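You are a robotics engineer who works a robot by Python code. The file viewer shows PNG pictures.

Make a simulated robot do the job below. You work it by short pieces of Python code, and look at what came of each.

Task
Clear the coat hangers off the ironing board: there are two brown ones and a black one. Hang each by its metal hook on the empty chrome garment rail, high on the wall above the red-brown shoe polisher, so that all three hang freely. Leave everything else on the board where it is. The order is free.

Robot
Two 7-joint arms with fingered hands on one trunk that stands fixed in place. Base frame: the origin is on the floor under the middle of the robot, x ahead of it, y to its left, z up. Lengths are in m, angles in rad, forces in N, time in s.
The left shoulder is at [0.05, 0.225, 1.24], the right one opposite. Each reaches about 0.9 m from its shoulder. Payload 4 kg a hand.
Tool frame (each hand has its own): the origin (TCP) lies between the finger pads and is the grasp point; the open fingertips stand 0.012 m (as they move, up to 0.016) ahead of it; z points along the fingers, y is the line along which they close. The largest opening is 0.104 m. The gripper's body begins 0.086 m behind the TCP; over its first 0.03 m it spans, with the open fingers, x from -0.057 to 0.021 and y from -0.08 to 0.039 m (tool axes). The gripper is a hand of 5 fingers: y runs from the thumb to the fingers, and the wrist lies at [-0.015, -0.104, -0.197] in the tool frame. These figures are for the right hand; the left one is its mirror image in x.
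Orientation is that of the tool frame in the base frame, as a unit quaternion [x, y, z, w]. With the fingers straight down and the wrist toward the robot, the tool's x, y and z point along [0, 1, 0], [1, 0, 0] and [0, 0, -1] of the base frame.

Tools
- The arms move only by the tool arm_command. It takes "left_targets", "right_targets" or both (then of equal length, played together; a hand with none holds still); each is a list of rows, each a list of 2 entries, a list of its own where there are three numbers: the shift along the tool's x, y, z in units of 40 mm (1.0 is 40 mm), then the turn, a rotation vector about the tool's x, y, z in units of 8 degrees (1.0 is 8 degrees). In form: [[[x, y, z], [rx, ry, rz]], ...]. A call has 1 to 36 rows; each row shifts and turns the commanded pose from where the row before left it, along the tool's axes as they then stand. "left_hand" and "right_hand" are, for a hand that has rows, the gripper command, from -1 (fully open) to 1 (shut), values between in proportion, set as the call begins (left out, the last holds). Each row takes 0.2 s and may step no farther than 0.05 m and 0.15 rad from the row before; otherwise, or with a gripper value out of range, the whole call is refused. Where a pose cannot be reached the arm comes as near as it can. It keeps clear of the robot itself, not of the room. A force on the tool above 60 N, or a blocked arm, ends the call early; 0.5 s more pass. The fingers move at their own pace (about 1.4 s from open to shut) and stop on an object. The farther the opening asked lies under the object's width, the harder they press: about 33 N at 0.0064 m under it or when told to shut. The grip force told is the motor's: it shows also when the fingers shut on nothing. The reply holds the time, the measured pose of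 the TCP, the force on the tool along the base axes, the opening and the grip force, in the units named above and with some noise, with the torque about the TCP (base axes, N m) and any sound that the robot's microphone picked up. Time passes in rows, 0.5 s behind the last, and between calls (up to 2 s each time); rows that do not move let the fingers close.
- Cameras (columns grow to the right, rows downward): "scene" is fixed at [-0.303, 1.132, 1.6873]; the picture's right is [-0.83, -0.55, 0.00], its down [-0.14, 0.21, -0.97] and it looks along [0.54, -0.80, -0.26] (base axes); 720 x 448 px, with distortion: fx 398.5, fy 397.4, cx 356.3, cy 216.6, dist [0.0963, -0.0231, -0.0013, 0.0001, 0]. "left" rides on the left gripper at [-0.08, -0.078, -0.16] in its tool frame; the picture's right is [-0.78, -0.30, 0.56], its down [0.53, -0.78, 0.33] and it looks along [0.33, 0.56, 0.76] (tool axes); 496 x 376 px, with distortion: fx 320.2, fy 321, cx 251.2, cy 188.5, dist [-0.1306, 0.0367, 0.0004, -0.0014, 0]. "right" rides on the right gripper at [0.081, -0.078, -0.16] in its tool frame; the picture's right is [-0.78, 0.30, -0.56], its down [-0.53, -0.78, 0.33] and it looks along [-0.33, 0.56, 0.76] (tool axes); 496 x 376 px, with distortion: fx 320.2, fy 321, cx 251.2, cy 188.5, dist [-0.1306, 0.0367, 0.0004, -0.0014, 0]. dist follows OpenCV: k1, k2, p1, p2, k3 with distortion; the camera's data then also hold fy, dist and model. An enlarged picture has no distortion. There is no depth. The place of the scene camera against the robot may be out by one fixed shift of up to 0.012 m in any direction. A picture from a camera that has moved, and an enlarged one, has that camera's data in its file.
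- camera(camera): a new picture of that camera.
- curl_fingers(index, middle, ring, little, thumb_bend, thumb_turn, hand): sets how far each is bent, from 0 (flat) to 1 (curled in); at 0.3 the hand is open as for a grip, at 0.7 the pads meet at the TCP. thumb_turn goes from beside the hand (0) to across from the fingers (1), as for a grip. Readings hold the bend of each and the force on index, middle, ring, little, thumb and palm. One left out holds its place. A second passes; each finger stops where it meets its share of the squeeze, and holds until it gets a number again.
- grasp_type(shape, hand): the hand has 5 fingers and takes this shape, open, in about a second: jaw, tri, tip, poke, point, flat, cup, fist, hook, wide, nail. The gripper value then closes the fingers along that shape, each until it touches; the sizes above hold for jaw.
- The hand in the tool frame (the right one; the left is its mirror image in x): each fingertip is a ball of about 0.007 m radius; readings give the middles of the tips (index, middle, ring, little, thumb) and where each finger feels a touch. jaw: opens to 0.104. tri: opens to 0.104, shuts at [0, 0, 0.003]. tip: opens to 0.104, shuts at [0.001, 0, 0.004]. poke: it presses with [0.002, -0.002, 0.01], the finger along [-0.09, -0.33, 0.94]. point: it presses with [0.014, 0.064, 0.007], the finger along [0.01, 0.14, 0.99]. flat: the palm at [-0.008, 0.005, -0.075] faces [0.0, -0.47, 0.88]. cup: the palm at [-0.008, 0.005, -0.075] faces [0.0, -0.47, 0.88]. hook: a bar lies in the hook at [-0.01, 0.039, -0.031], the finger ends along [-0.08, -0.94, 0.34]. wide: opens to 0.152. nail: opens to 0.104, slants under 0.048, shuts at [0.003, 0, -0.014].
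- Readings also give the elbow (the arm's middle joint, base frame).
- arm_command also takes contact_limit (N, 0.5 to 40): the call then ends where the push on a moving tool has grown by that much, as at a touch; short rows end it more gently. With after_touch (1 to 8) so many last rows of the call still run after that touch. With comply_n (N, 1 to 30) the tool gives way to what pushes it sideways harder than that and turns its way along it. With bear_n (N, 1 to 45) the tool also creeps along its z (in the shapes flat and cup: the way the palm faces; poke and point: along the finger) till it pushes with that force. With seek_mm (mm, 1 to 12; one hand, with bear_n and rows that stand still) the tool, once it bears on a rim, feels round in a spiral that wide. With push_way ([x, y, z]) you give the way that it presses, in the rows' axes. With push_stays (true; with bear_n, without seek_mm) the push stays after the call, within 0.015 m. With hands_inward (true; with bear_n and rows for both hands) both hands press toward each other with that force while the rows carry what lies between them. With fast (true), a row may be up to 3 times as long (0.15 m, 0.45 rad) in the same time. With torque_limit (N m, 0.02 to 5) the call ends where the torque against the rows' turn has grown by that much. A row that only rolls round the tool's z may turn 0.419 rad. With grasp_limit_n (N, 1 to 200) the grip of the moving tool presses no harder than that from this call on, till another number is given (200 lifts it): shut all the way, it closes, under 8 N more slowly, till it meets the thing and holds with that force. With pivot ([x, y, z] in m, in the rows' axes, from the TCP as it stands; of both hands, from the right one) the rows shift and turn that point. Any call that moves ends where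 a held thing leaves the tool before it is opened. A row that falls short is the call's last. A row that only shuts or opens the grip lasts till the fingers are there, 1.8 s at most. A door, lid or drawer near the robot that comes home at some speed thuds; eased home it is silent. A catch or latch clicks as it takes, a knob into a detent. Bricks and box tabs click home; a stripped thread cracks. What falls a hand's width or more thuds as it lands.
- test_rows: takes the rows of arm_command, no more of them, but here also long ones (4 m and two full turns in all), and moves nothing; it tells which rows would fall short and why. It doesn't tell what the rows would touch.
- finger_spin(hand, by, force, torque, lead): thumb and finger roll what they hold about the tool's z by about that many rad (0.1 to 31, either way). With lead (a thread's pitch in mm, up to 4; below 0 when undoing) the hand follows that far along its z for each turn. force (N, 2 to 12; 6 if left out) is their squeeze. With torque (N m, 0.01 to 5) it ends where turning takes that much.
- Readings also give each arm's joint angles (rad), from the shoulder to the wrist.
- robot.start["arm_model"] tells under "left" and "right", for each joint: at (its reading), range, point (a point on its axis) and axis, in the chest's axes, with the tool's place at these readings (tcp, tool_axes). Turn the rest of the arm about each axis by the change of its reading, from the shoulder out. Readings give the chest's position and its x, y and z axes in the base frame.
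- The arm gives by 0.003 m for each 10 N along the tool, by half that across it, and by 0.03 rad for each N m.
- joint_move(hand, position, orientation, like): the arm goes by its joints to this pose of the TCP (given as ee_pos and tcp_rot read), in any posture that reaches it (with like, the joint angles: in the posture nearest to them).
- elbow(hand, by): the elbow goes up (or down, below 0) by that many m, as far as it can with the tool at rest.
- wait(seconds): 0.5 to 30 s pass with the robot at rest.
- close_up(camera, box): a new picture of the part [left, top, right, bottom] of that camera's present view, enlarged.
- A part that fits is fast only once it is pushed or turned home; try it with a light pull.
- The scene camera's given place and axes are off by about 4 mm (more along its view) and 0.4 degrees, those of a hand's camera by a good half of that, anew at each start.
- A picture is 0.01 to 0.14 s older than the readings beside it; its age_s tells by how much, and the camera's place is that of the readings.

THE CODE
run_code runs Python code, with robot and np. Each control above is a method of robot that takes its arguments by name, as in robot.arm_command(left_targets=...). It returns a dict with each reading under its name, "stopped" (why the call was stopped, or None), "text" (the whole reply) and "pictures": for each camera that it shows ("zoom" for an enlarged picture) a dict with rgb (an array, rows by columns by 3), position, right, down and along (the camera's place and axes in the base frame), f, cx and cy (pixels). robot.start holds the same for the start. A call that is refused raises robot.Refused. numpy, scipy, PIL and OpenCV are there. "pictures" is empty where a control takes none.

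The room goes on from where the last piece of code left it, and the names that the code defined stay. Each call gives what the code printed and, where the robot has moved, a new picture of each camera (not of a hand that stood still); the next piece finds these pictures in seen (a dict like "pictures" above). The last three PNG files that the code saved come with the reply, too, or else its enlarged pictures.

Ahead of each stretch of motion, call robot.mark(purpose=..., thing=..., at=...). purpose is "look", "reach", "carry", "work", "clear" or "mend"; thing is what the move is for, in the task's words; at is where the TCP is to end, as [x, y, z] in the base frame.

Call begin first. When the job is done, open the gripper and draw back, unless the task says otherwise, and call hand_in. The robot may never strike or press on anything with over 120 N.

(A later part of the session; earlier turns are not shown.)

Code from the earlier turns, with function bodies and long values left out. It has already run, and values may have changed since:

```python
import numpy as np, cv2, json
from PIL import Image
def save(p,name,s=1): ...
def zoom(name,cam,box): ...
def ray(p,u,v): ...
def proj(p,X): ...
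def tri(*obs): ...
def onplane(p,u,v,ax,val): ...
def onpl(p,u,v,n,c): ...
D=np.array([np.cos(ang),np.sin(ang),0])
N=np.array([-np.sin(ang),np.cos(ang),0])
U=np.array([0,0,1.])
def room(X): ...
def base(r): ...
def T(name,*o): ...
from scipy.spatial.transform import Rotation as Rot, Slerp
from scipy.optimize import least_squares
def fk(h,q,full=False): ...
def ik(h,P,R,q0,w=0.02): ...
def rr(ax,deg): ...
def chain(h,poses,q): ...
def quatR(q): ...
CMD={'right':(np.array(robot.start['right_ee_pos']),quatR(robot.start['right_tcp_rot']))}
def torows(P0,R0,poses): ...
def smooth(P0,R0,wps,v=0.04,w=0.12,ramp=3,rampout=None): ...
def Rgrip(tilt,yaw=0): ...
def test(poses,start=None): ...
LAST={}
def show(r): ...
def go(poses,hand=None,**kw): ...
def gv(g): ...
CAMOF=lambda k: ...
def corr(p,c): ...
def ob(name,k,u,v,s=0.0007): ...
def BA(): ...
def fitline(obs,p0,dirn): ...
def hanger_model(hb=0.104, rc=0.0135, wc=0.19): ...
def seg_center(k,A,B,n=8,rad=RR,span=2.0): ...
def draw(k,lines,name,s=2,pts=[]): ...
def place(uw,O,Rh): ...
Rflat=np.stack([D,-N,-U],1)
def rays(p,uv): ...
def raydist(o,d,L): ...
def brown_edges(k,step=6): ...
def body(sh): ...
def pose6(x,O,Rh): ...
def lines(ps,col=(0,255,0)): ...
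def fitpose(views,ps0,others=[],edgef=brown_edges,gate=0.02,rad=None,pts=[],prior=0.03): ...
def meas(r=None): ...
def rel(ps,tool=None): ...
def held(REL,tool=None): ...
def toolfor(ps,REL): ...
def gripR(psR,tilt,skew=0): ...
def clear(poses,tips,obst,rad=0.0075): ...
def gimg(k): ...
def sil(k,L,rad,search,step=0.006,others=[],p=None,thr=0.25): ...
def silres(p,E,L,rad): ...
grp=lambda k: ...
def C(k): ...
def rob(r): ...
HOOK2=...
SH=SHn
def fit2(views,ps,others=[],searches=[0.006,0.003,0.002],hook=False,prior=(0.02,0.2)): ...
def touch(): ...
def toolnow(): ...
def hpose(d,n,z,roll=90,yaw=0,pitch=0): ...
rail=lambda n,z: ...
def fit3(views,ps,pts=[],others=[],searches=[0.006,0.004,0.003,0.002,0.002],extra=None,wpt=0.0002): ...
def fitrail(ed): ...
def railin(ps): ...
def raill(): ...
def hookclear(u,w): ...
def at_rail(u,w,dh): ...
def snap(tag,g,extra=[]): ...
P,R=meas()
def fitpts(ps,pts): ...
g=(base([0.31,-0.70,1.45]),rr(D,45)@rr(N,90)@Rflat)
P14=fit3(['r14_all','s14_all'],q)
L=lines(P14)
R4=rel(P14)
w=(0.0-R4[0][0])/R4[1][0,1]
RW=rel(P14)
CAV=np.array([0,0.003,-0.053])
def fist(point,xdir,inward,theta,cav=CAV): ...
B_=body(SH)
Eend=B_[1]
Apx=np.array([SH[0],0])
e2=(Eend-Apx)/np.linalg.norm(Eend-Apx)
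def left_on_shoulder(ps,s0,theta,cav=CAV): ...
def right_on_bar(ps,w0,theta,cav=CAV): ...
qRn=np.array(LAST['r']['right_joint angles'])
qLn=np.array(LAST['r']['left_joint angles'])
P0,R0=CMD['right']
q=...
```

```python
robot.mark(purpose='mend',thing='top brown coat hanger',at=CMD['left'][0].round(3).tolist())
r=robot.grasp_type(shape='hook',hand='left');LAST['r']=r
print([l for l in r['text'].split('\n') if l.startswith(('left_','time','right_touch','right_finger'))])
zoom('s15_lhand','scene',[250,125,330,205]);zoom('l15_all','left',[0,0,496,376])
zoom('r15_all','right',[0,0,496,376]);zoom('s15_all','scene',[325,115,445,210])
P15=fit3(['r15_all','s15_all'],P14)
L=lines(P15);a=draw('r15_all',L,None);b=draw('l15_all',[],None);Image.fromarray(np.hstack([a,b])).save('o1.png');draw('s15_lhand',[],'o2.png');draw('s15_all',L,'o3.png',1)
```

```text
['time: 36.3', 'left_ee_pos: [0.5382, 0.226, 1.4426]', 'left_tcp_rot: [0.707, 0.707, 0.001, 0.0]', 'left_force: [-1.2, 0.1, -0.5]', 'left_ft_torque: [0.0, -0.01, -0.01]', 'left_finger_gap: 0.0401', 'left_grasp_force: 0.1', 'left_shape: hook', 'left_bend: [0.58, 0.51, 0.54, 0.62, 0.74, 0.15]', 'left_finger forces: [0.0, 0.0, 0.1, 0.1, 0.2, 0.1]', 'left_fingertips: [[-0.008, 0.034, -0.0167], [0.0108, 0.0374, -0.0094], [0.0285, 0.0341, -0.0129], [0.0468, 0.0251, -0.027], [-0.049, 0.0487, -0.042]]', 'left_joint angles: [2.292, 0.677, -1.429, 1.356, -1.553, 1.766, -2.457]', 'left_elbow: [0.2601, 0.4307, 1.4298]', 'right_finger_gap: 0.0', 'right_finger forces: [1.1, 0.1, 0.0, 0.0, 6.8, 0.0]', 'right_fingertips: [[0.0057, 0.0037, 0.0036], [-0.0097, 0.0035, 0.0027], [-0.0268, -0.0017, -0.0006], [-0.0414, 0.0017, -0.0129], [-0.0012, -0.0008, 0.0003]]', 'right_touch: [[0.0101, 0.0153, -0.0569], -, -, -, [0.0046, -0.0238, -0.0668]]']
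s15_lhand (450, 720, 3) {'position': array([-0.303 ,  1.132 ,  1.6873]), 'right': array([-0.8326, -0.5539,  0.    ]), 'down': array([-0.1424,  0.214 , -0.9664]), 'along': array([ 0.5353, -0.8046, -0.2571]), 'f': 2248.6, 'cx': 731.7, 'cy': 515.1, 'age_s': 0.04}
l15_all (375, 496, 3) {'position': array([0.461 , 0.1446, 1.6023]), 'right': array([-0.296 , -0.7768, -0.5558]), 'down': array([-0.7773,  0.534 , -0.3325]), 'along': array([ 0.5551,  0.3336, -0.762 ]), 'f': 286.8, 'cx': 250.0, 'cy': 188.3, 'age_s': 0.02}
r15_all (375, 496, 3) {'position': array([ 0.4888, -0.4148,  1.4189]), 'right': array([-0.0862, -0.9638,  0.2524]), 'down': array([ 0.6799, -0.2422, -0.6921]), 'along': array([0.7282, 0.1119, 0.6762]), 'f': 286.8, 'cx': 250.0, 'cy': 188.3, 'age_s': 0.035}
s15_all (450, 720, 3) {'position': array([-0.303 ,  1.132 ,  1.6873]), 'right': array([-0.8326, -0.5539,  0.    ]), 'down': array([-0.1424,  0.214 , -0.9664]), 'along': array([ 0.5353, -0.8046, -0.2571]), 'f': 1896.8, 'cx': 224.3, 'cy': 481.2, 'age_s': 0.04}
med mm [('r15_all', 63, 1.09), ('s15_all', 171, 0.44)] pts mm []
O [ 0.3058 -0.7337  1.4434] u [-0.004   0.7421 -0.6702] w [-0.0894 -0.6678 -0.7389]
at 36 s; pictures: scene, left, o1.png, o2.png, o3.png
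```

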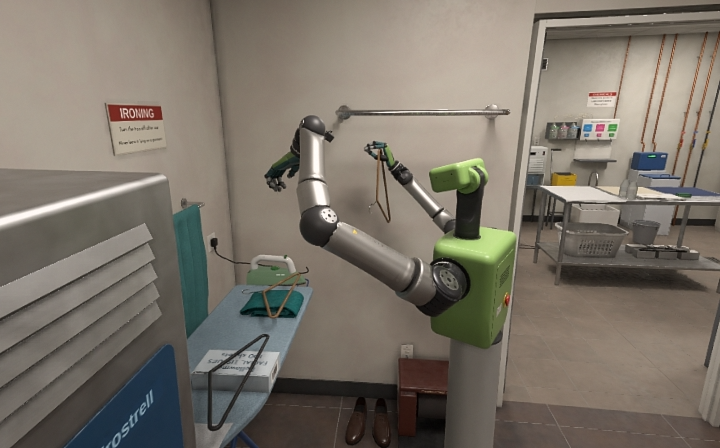

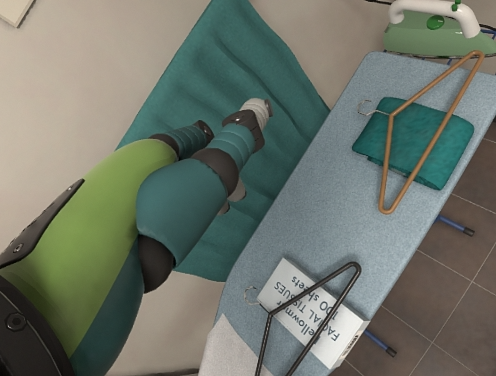

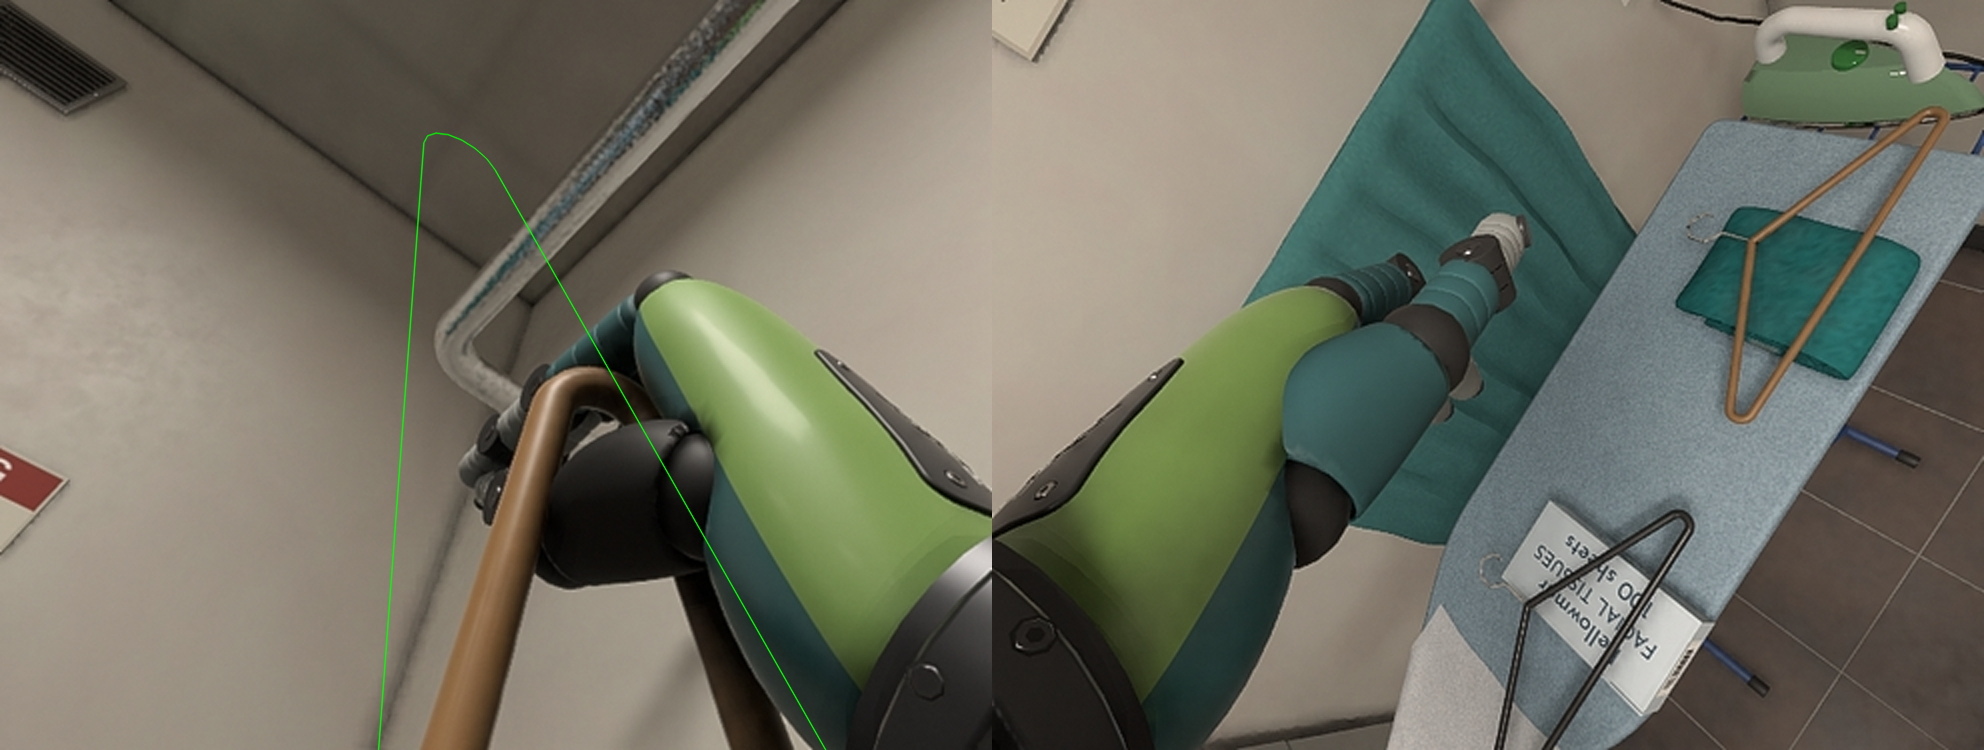

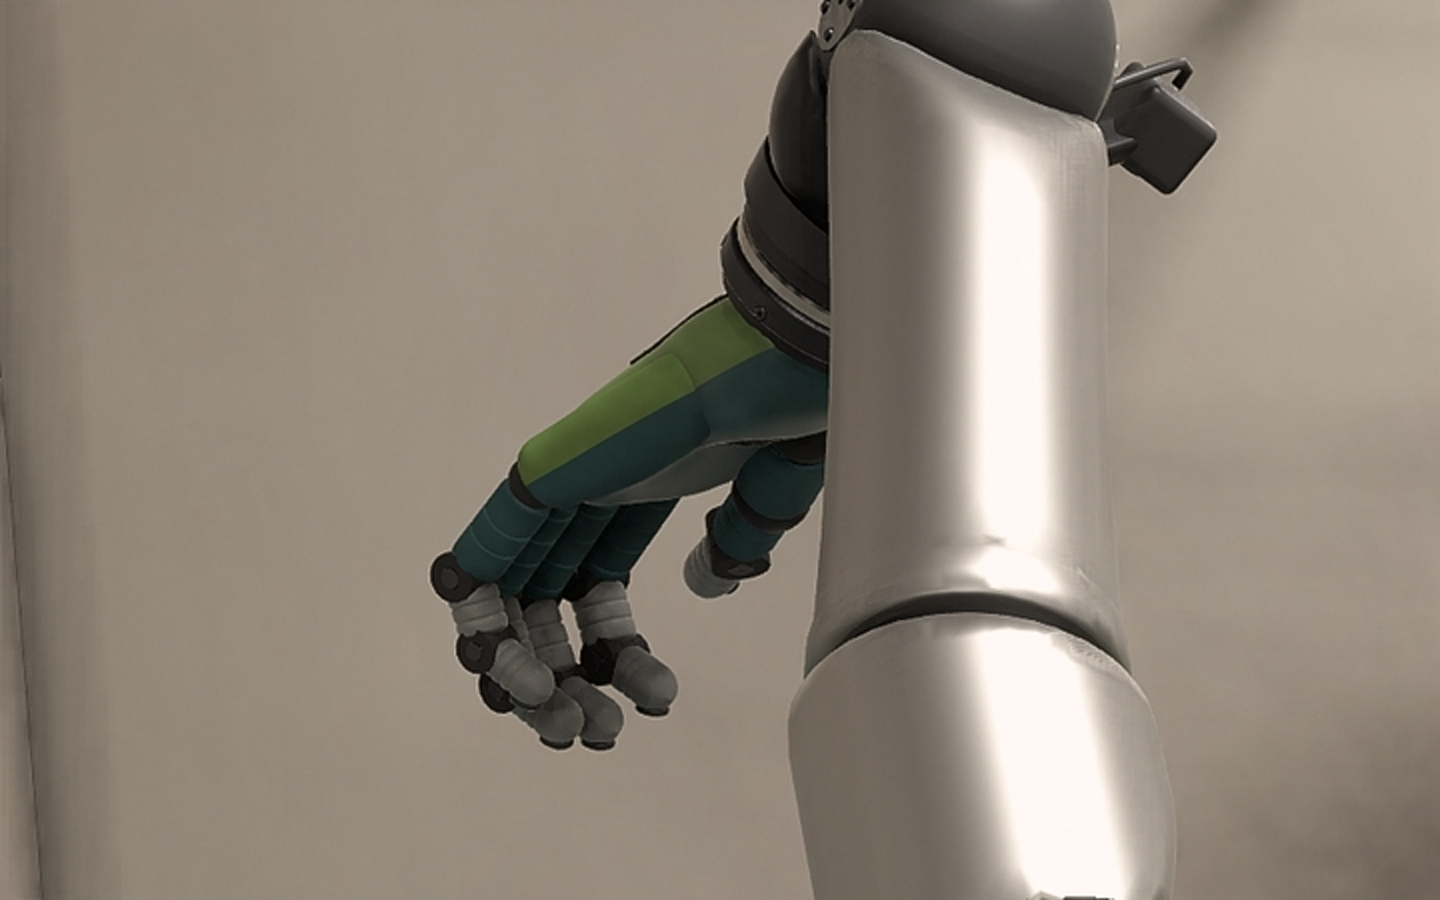

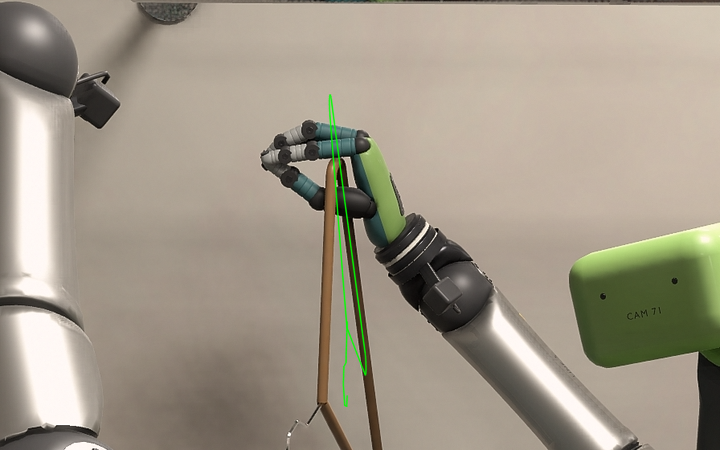

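```python
zoom('s15_all2','scene',[320,130,450,235]);zoom('l15_black','left',[225,245,385,376]);zoom('s15_black','scene',[180,320,300,440])
g=(base([0.31,-0.68,1.31]),rr(U,-20)@rr(D,80)@rr(N,90)@Rflat)
q=fitpts(g,[('r15_all',(0.015,-0.2032),297,192),('s15_all',(0.015,-0.2032),337,163),('s15_all',(0.113,0),324,404),('r15_all',(0.046,-0.15),230,370),('s15_all',(0.0,0.0),374,410)])
q=fitpose(['r15_all','s15_all2'],q,[],gate=0.03,rad=0.0047,prior=0.1)
P15=fit3(['r15_all','s15_all2'],q)
L=lines(P15);draw('r15_all',L,'o1.png');draw('s15_all2',L,'o2.png')
RW=rel(P15);print(RW[0].round(4),RW[1].round(3))
```

```text
s15_all2 (450, 720, 3) {'position': array([-0.303 ,  1.132 ,  1.6873]), 'right': array([-0.8326, -0.5539,  0.    ]), 'down': array([-0.1424,  0.214 , -0.9664]), 'along': array([ 0.5353, -0.8046, -0.2571]), 'f': 1711.4, 'cx': 237.7, 'cy': 370.7, 'age_s': 0.04}
l15_black (375, 496, 3) {'position': array([0.461 , 0.1446, 1.6023]), 'right': array([-0.296 , -0.7768, -0.5558]), 'down': array([-0.7773,  0.534 , -0.3325]), 'along': array([ 0.5551,  0.3336, -0.762 ]), 'f': 837.9, 'cx': 95.8, 'cy': -148.3, 'age_s': 0.02}
s15_black (450, 720, 3) {'position': array([-0.303 ,  1.132 ,  1.6873]), 'right': array([-0.8326, -0.5539,  0.    ]), 'down': array([-0.1424,  0.214 , -0.9664]), 'along': array([ 0.5353, -0.8046, -0.2571]), 'f': 1536.2, 'cx': 798.2, 'cy': -391.5, 'age_s': 0.04}
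[  3.7   7.    3.    9.5  -0.9   5.2  -3.1 -10.3  -0.1  -8.5] [ 0.2781 -0.6651  1.3017] [ 0.4135  0.9105 -0.0035] [-0.132   0.0562 -0.9897]
n [144, 149] med 1.66 O [ 0.2817 -0.7324  1.3509] u [ 0.4395  0.8333 -0.3353] w [-0.0704 -0.3402 -0.9377]
med mm [('r15_all', 65, 0.79), ('s15_all2', 235, 0.81)] pts mm []
O [ 0.2861 -0.7418  1.353 ] u [ 0.4359  0.8085 -0.3955] w [-0.0753 -0.4051 -0.9112]
[-0.0611 -0.1564 -0.1238] [[ 0.796 -0.352  0.493]
 [-0.423 -0.906  0.036]
 [ 0.434 -0.237 -0.869]]
at 36 s; pictures: s15_black.png, o1.png, o2.png
```

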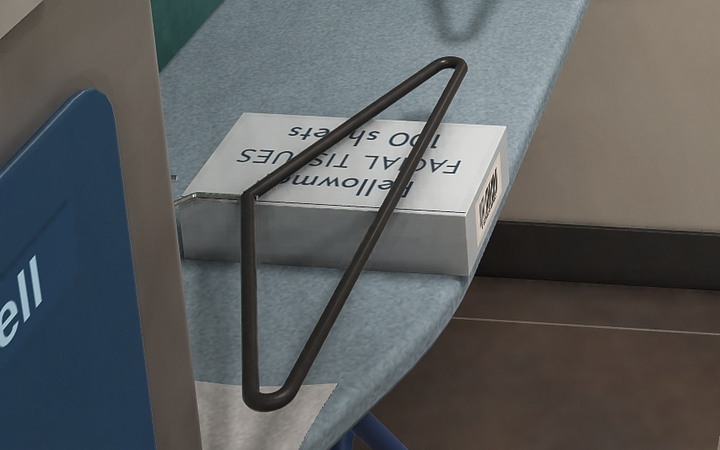

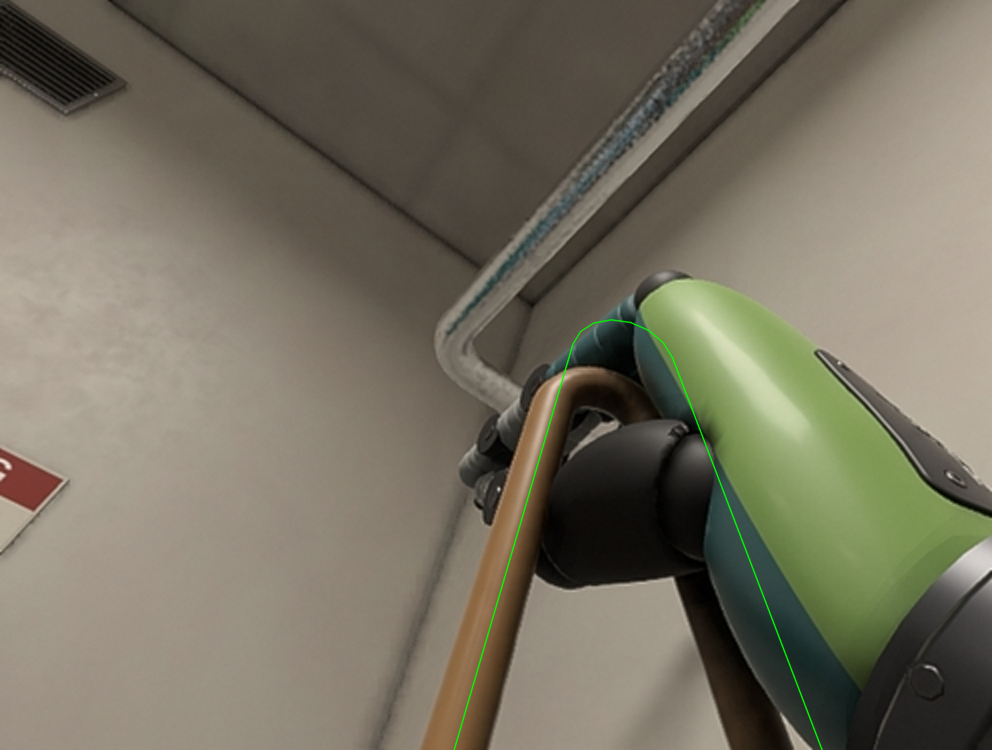

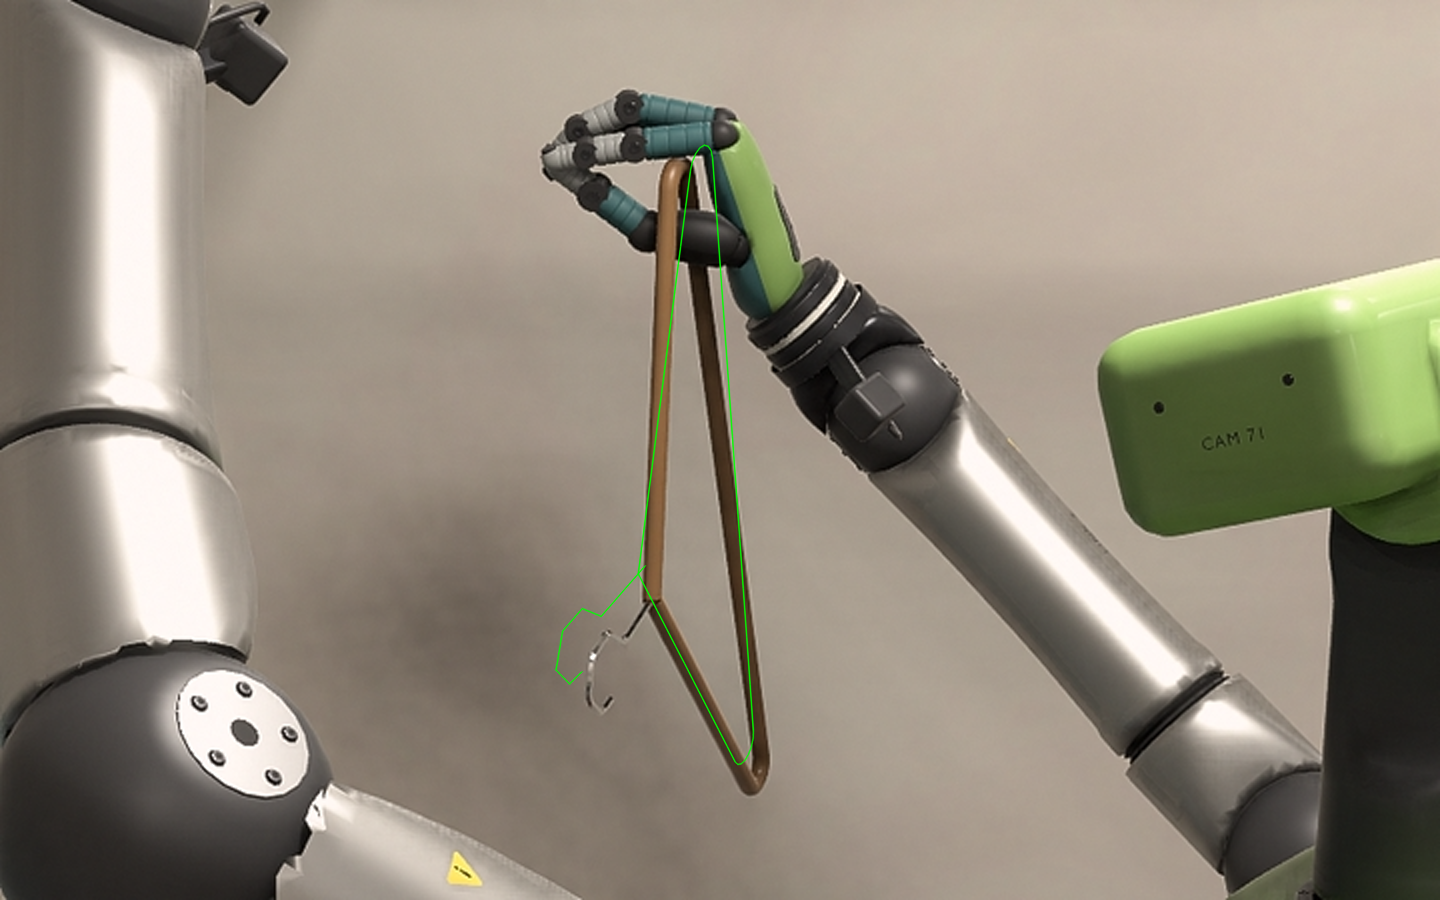

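```python
zoom('r16_all','right',[0,0,496,376]);zoom('s16_all','scene',[320,130,450,235])
g=(base([0.29,-0.72,1.34]),rr(U,-18)@rr(D,65)@rr(N,90)@Rflat)
q=fitpts(g,[('r16_all',(0.015,-0.2032),297,192),('s16_all',(0.015,-0.2032),339,82),('s16_all',(0.113,0),326,301),('s16_all',(0.015,0.2032),377,393),('s16_all',(0.1786,0.0191),305,350),('s16_all',(0.1543,0),313,319)])
q=fitpose(['r16_all','s16_all'],q,[],gate=0.012,rad=0.0047,prior=0.02)
P16=fit3(['r16_all','s16_all'],q,pts=[('s16_all',6,305,350)])
L=lines(P16);draw('r16_all',L,'o1.png');draw('s16_all',L,'o2.png')
RW=rel(P16);print(RW[0].round(4),RW[1].round(3))
```

```text
r16_all (375, 496, 3) {'position': array([ 0.4888, -0.4148,  1.4189]), 'right': array([-0.0862, -0.9638,  0.2524]), 'down': array([ 0.6799, -0.2422, -0.6921]), 'along': array([0.7282, 0.1119, 0.6762]), 'f': 286.8, 'cx': 250.0, 'cy': 188.3, 'age_s': 0.035}
s16_all (450, 720, 3) {'position': array([-0.303 ,  1.132 ,  1.6873]), 'right': array([-0.8326, -0.5539,  0.    ]), 'down': array([-0.1424,  0.214 , -0.9664]), 'along': array([ 0.5353, -0.8046, -0.2571]), 'f': 1711.4, 'cx': 237.7, 'cy': 370.7, 'age_s': 0.04}
[-0.1 -0.1 -0.1  1.2  0.3 -1.4 -0.   0.2  0.3 -0.8 -0.5  0.7] [ 0.289  -0.7442  1.3405] [ 0.3335  0.857  -0.3928] [-0.1171 -0.3758 -0.9193]
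n [125, 197] med 0.33 O [ 0.2907 -0.7439  1.3414] u [ 0.3254  0.8551 -0.4035] w [-0.1236 -0.3847 -0.9148]
med mm [('r16_all', 59, 0.3), ('s16_all', 292, 0.4)] pts mm [-0.0, -0.0]
O [ 0.2906 -0.7446  1.341 ] u [ 0.329   0.8518 -0.4077] w [-0.1235 -0.3892 -0.9128]
[-0.0635 -0.1691 -0.1213] [[ 0.847 -0.332  0.415]
 [-0.417 -0.899  0.13 ]
 [ 0.33  -0.284 -0.9  ]]
at 36 s; pictures: s16_all.png, o1.png, o2.png
```

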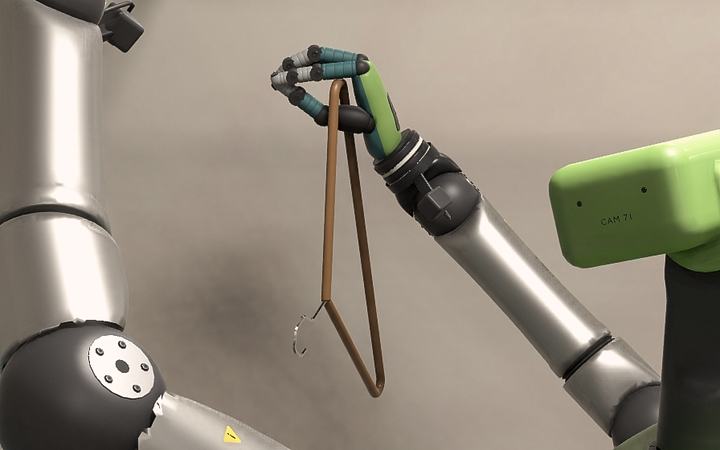

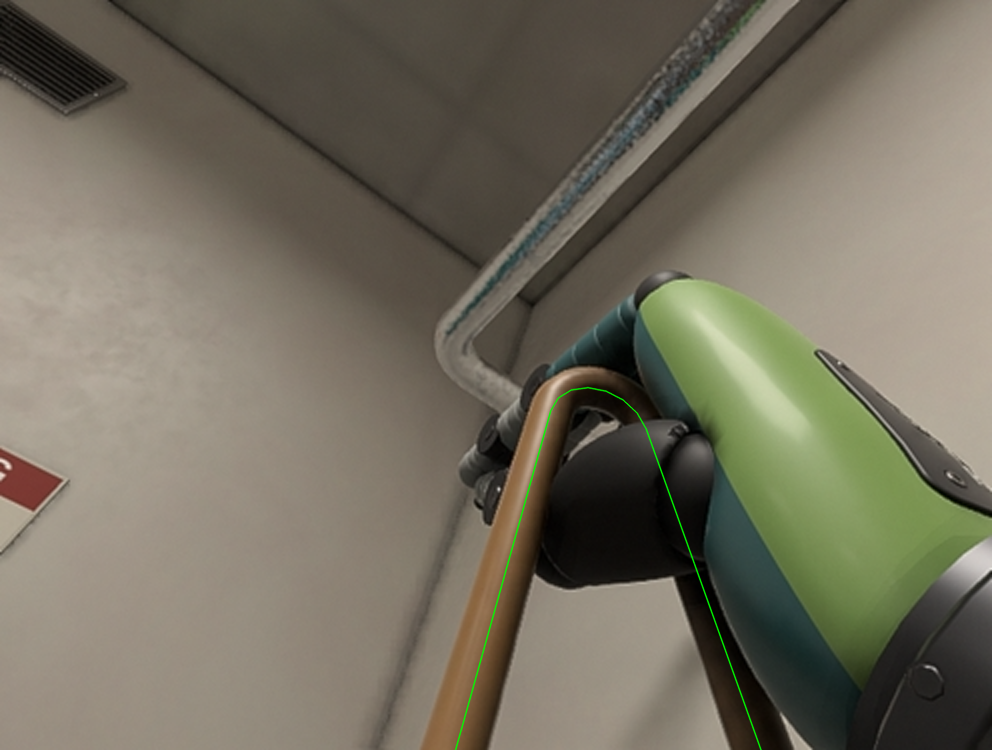

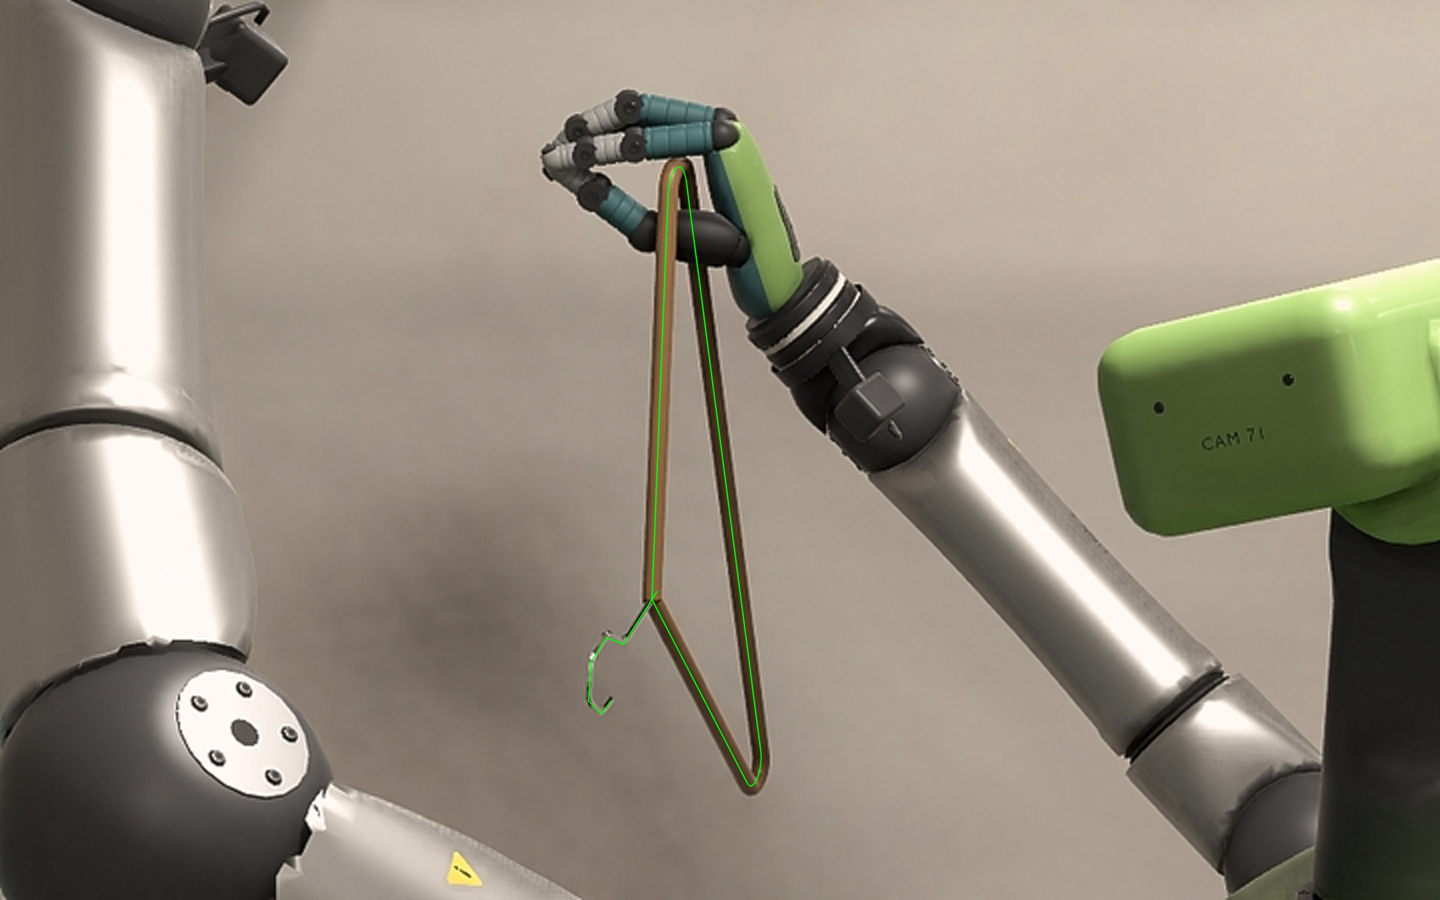

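```python
def smooth2(h,wps,n=None,**kw):
    poses=smooth(*CMD[h],wps,**kw)
    if n and len(poses)!=n:
        v=kw.get('v',0.04);w=kw.get('w',0.12)
        for sc in np.linspace(1,0.05,300):
            kw2=dict(kw,v=v*sc,w=w*sc);p2=smooth(*CMD[h],wps,**kw2)
            if len(p2)>n:break
            poses=p2
        poses=poses+[poses[-1]]*(n-len(poses))
    return poses
def showh(r,h):
    P,R=CMD[h]
    print(h,'t',r['time'],'stopped',r['stopped'],'tcp(room)',room(r[h+'_ee_pos']),'F',room(r[h+'_force']).round(1),'tq',room(r[h+'_ft_torque']).round(2),'gap',r[h+'_finger_gap'],'grip',r[h+'_grasp_force'],'lag',(room(np.array(r[h+'_ee_pos'])-P)*1000).round(1),np.degrees(Rot.from_matrix(quatR(r[h+'_tcp_rot'])@R.T).magnitude()).round(1))
    print('  q',r[h+'_joint angles'],'elbow',r[h+'_elbow'],'bend',r[h+'_bend'],'ff',r[h+'_finger forces']);print('  tips',r[h+'_fingertips'])
    print('  ',[l for l in r['text'].split('\n') if l.startswith((h+'_touch',h+'_mean')) or not l.startswith(('left','right','chest','time'))])
def go2(left=None,right=None,lh=None,rh=None,**kw):
    a=dict(kw)
    if left is not None:a['left_targets']=torows(*CMD['left'],left)
    if right is not None:a['right_targets']=torows(*CMD['right'],right)
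    if lh is not None:a['left_hand']=lh
    if rh is not None:a['right_hand']=rh
    r=robot.arm_command(**a);LAST['r']=r
    for h,ps in (('left',left),('right',right)):
        if ps is not None: CMD[h]=ps[-1] if not r['stopped'] else (np.array(r[h+'_ee_pos']),quatR(r[h+'_tcp_rot']))
    for h in ('left','right'):showh(r,h)
    return r
def test2(left=None,right=None):
    a={}
    if left is not None:a['left_targets']=torows(*CMD['left'],left)
    if right is not None:a['right_targets']=torows(*CMD['right'],right)
    print([l for l in robot.test_rows(**a)['text'].split('\n') if 'fingertips' not in l])
def meash(h,r=None):
    r=r or LAST['r'];return np.array(r[h+'_ee_pos']),quatR(r[h+'_tcp_rot'])
P0,R0=CMD['right']
R1=rr(U,-18)@R0;P1=np.array([0.68,0.02,1.36])
H=held(RW,(P1,R1));PL,RL=left_on_shoulder(H,0.075,92);P2,R2=right_on_bar(H,0.012,78)
print('left',PL.round(3),'axis',(RL@[0,.6,.8]).round(2),'right2',P2.round(3),(R2@[0,.6,.8]).round(2),'far end',room(place(B_[[-2]],*H)))
HG=right_on_bar(hpose(0.24,-0.58,1.53),0.012,78)
sl=Slerp([0,1],Rot.from_matrix([R2,HG[1]]))
chain('right',[('R1',P1,R1),('out',P1-0.1*R1[:,2],R1),('R2',P2,R2),('mid',base([0.42,-0.5,1.3]),sl(0.5).as_matrix()),('hang',)+HG],qRn)
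preL=PL-0.10*RL[:,2]+0.01*RL[:,1]
chain('left',[('pre',preL,RL),('L1',PL,RL)],qLn)
lp=smooth2('left',[(preL,RL)],v=0.035,w=0.11);rp=smooth2('right',[(P1,R1)],n=len(lp),v=0.03,w=0.08);print(len(lp),len(rp))
test2(lp+[(PL,RL)],rp+[(P1,R1)])
```

```text
left [ 0.613 -0.026  1.207] axis [ 0.49 -0.87  0.01] right2 [ 0.601 -0.032  1.146] [ 0.56  0.74 -0.36] far end [[ 0.463  -0.4061  0.99  ]]
   R1 [ 0.84  0.01 -0.55  1.63 -1.32 -0.34  1.48] err 0.0 0.0 elbow [ 0.18 -0.35  1.02] wrist [ 0.43 -0.29  1.23]
   out [ 0.77  0.26 -0.72  2.02 -1.05 -0.61  1.3 ] err 0.0 0.0 elbow [ 0.12 -0.41  1.01] wrist [ 0.33 -0.26  1.21]
   R2 [ 0.82  0.54 -0.55  1.8   1.18 -0.98  1.17] err 0.0 0.0 elbow [ 0.06 -0.48  1.04] wrist [ 0.34 -0.44  1.22]
   mid [ 0.41  0.36 -0.01  1.96  0.42 -0.05  0.99] err 0.0 0.0 elbow [ 0.01 -0.4   0.95] wrist [ 0.24 -0.48  1.16]
   hang [1.14 0.21 0.2  1.35 0.26 0.97 0.61] err 0.0 0.0 elbow [ 0.18 -0.44  1.12] wrist [ 0.32 -0.61  1.37]
   pre [ 0.96  0.69 -0.76  1.55 -1.04  0.57 -2.54] err 0.0 0.0 elbow [0.46 0.25 1.09] wrist [ 0.63 -0.02  1.19]
   L1 [ 0.93  0.52 -0.77  1.65 -1.51  0.49 -2.15] err 0.0 0.0 elbow [0.46 0.19 1.06] wrist [ 0.56 -0.1   1.19]
18 19
Traceback (most recent call last):
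  File "code47", line 45, in <module>
    test2(lp+[(PL,RL)],rp+[(P1,R1)])
    ~~~~~^^^^^^^^^^^^^^^^^^^^^^^^^^^
  File "code47", line 32, in test2
    print([l for l in robot.test_rows(**a)['text'].split('\n') if 'fingertips' not in l])
                      ~~~~~~~~~~~~~~~^^^^^
Refused: give rows for one hand, or as many for the one as for the other
at 36 s; pictures: none, as the robot has not moved
```

```python
def handcaps(h,P,R,shape='hook'):
    m=np.array([1,1,1.]) if h=='right' else np.array([-1,1,1.])
    c=[((x,-0.045,-0.115),(x,0.03,-0.078),0.014) for x in (0.008,-0.015,-0.04)]
    c+=[((-0.015,-0.06,-0.138),(-0.015,-0.104,-0.197),0.044),((0.081,-0.078,-0.165),(0.085,-0.088,-0.18),0.026)]
    if shape=='hook':
        for x,tp in [(0.008,(0.034,-0.0167)),(-0.011,(0.0374,-0.0094)),(-0.0285,(0.034,-0.013)),(-0.047,(0.025,-0.027))]:
            ty,tz=tp;c+=[((x,0.035,-0.075),(x,0.062,-0.045),0.009),((x,0.062,-0.045),(x,ty+0.019,tz-0.007),0.009),((x,ty+0.019,tz-0.007),(x,ty,tz),0.0075)]
        c+=[((0.012,-0.03,-0.09),(0.035,0.0,-0.068),0.014),((0.035,0,-0.068),(0.049,0.0487,-0.042),0.009)]
    else:
        for x in (0.006,-0.011,-0.028,-0.043): c+=[((x,0.035,-0.075),(x,0.022,-0.03),0.009),((x,0.022,-0.03),(x,0.004,0.003),0.008)]
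        c+=[((0.005,-0.03,-0.09),(0,-0.037,-0.045),0.014),((0,-0.037,-0.045),(0,0,0),0.009)]
    return [(P+R@(np.array(a)*m),P+R@(np.array(b)*m),r) for a,b,r in c]
def capdist(A,Bc):
    best=(9,0,0)
    for i,(a,b,r) in enumerate(A):
        X=np.linspace(a,b,9)
        for j,(c,d,r2) in enumerate(Bc):
            v=d-c;t=np.clip((X-c)@v/(v@v+1e-12),0,1);m=np.linalg.norm(c+t[:,None]*v-X,axis=1).min()-r-r2
            if m<best[0]:best=(m,i,j)
    return round(best[0]*1000),best[1],best[2]
def hangercaps(ps):
    Lb=place(B_,*ps);Lh=place(HOOK2,*ps)
    return [(Lb[i],Lb[i+1],0.0053) for i in range(len(Lb)-1)]+[(Lh[i],Lh[i+1],0.002) for i in range(len(Lh)-1)]
rp=smooth2('right',[(P1,R1)],v=0.026,w=0.08,ramp=4,rampout=4);lp=smooth2('left',[(preL,RL)],n=len(rp),v=0.05,w=0.14);print(len(lp),len(rp))
for a,b in list(zip(lp,rp))[::3]+[((PL,RL),(P1,R1))]:
    print(capdist(handcaps('left',*a),handcaps('right',*b,'jaw')),capdist(handcaps('left',*a),hangercaps(held(RW,b))))
print('R2 vs left',capdist(handcaps('left',PL,RL),handcaps('right',P2,R2)),capdist(handcaps('right',P2,R2),hangercaps(H)))
test2(lp+[(PL,RL)],rp+[(P1,R1)])
```

```text
22 22
(540, 4, 4) (532, 18, 19)
(500, 18, 6) (480, 18, 19)
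(418, 18, 6) (404, 18, 19)
(339, 18, 6) (322, 7, 19)
(262, 18, 6) (229, 10, 19)
(187, 7, 4) (141, 13, 19)
(125, 18, 13) (62, 16, 19)
(101, 18, 13) (39, 16, 18)
(38, 3, 4) (-4, 17, 0)
R2 vs left (12, 10, 18) (-4, 17, 8)
['every row is in reach']
at 36 s; pictures: scene
```

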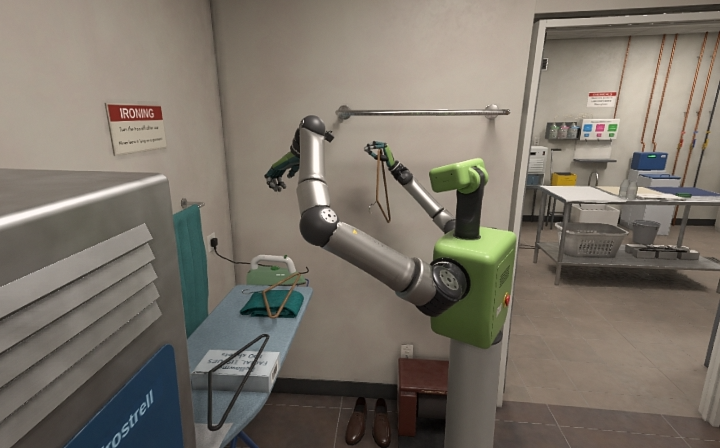

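```python
Ptl,Rtl=meash('left')
for nm,a,b in [('th tip',(256,117),(355,285)),('th IP',(244,135),(372,279)),('th MCP',(224,172),(384,253)),('idx PIP',(208,135),(298,290))]:
    X,e=tri((C('l15_all'),*a),(C('s15_lhand'),*b));print(nm,(Rtl.T@(X-Ptl)).round(4),e)
for nm,uv,x in [('lit MCP',(261,244),0.042),('lit PIP',(224,289),0.044),('lit DIP',(236,326),0.046),('lit tip',(265,342),0.0468),('idx DIP',(299,330),-0.008),('idx tip',(327,340),-0.008),('idx PIP',(297,290),-0.008),('palm edge',(330,237),0.035)]:
    X=onpl(C('s15_lhand'),*uv,Rtl[:,0],Ptl@Rtl[:,0]+x);print(nm,(Rtl.T@(X-Ptl)).round(4))
robot.mark(purpose='mend',thing='top brown coat hanger',at=P1.round(3).tolist())
r=go2(lp,rp)
zoom('r17_all','right',[0,0,496,376]);zoom('l17_all','left',[0,0,496,376]);zoom('s17_all','scene',[245,160,385,290])
g=held(RW,meash('right'));L=lines(g)
a=draw('r17_all',L,None);b=draw('l17_all',L,None);Image.fromarray(np.hstack([a,b])).save('o1.png');draw('s17_all',L,'o2.png')
```

```text
th tip [-0.0517  0.049  -0.0411] [0.0002, 0.0002]
th IP [-0.0446  0.0317 -0.049 ] [0.0028, 0.0028]
th MCP [-0.0318  0.0074 -0.0652] [0.0001, 0.0001]
idx PIP [-0.0177  0.0618 -0.0421] [0.001, 0.001]
lit MCP [ 0.042   0.0281 -0.0771]
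lit PIP [ 0.044   0.0558 -0.0505]
lit DIP [ 0.046   0.046  -0.0314]
lit tip [ 0.0468  0.0239 -0.0251]
idx DIP [-0.008   0.0521 -0.0207]
idx tip [-0.008   0.0308 -0.0172]
idx PIP [-0.008   0.0522 -0.0435]
palm edge [ 0.035  -0.0156 -0.0835]
left t 41.6 stopped None tcp(room) [ 0.5912 -0.2447  1.2078] F [ 0.3 -0.1  0.5] tq [ 0.   -0.01 -0.01] gap 0.0401 grip 0.1 lag [-1.1 -1.3  0.1] 0.1
  q [1.051, 0.752, -0.925, 1.545, -0.843, 0.489, -2.653] elbow [0.2875, 0.4527, 1.1149] bend [0.59, 0.52, 0.58, 0.67, 0.75, 0.13] ff [0.0, 0.1, 0.0, 0.0, 0.0, 0.0]
  tips [[-0.008, 0.034, -0.0167], [0.0108, 0.037, -0.0095], [0.0281, 0.0306, -0.0161], [0.046, 0.0213, -0.0299], [-0.049, 0.0487, -0.042]]
   []
right t 41.6 stopped None tcp(room) [ 0.6046 -0.3095  1.36  ] F [ 1.2 -0.5 -0.7] tq [ 0.03 -0.05  0.  ] gap 0.0 grip 24.0 lag [-1.   0.5  0. ] 0.4
  q [0.749, -0.176, -0.347, 1.641, -1.185, -0.131, 1.143] elbow [0.2959, -0.1561, 1.0009] bend [0.7, 0.71, 0.73, 0.72, 0.74, 1.0] ff [3.5, 0.0, 0.0, 0.1, 7.9, 0.0]
  tips [[0.0074, 0.002, 0.0041], [-0.0101, 0.0043, 0.0029], [-0.0268, -0.0036, -0.0007], [-0.0414, 0.0017, -0.0129], [-0.0024, -0.0001, -0.0007]]
   ['right_touch: [[0.0096, 0.0148, -0.0577], -, -, -, [0.0052, -0.024, -0.0671]]']
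r17_all (375, 496, 3) {'position': array([0.5179, 0.0562, 1.2555]), 'right': array([-0.3783, -0.89  ,  0.2545]), 'down': array([ 0.5703, -0.4406, -0.6933]), 'along': array([ 0.7292, -0.1171,  0.6742]), 'f': 286.8, 'cx': 250.0, 'cy': 188.3, 'age_s': 0.036}
l17_all (375, 496, 3) {'position': array([0.5786, 0.2396, 1.2862]), 'right': array([-0.3852, -0.5123,  0.7676]), 'down': array([-0.8003, -0.2288, -0.5542]), 'along': array([ 0.4596, -0.8278, -0.3218]), 'f': 286.8, 'cx': 250.0, 'cy': 188.3, 'age_s': 0.021}
s17_all (450, 720, 3) {'position': array([-0.303 ,  1.132 ,  1.6873]), 'right': array([-0.8326, -0.5539,  0.    ]), 'down': array([-0.1424,  0.214 , -0.9664]), 'along': array([ 0.5353, -0.8046, -0.2571]), 'f': 1379.6, 'cx': 501.5, 'cy': 195.8, 'age_s': 0.041}
at 42 s; pictures: scene, right, left, s17_all.png, o1.png, o2.png
```

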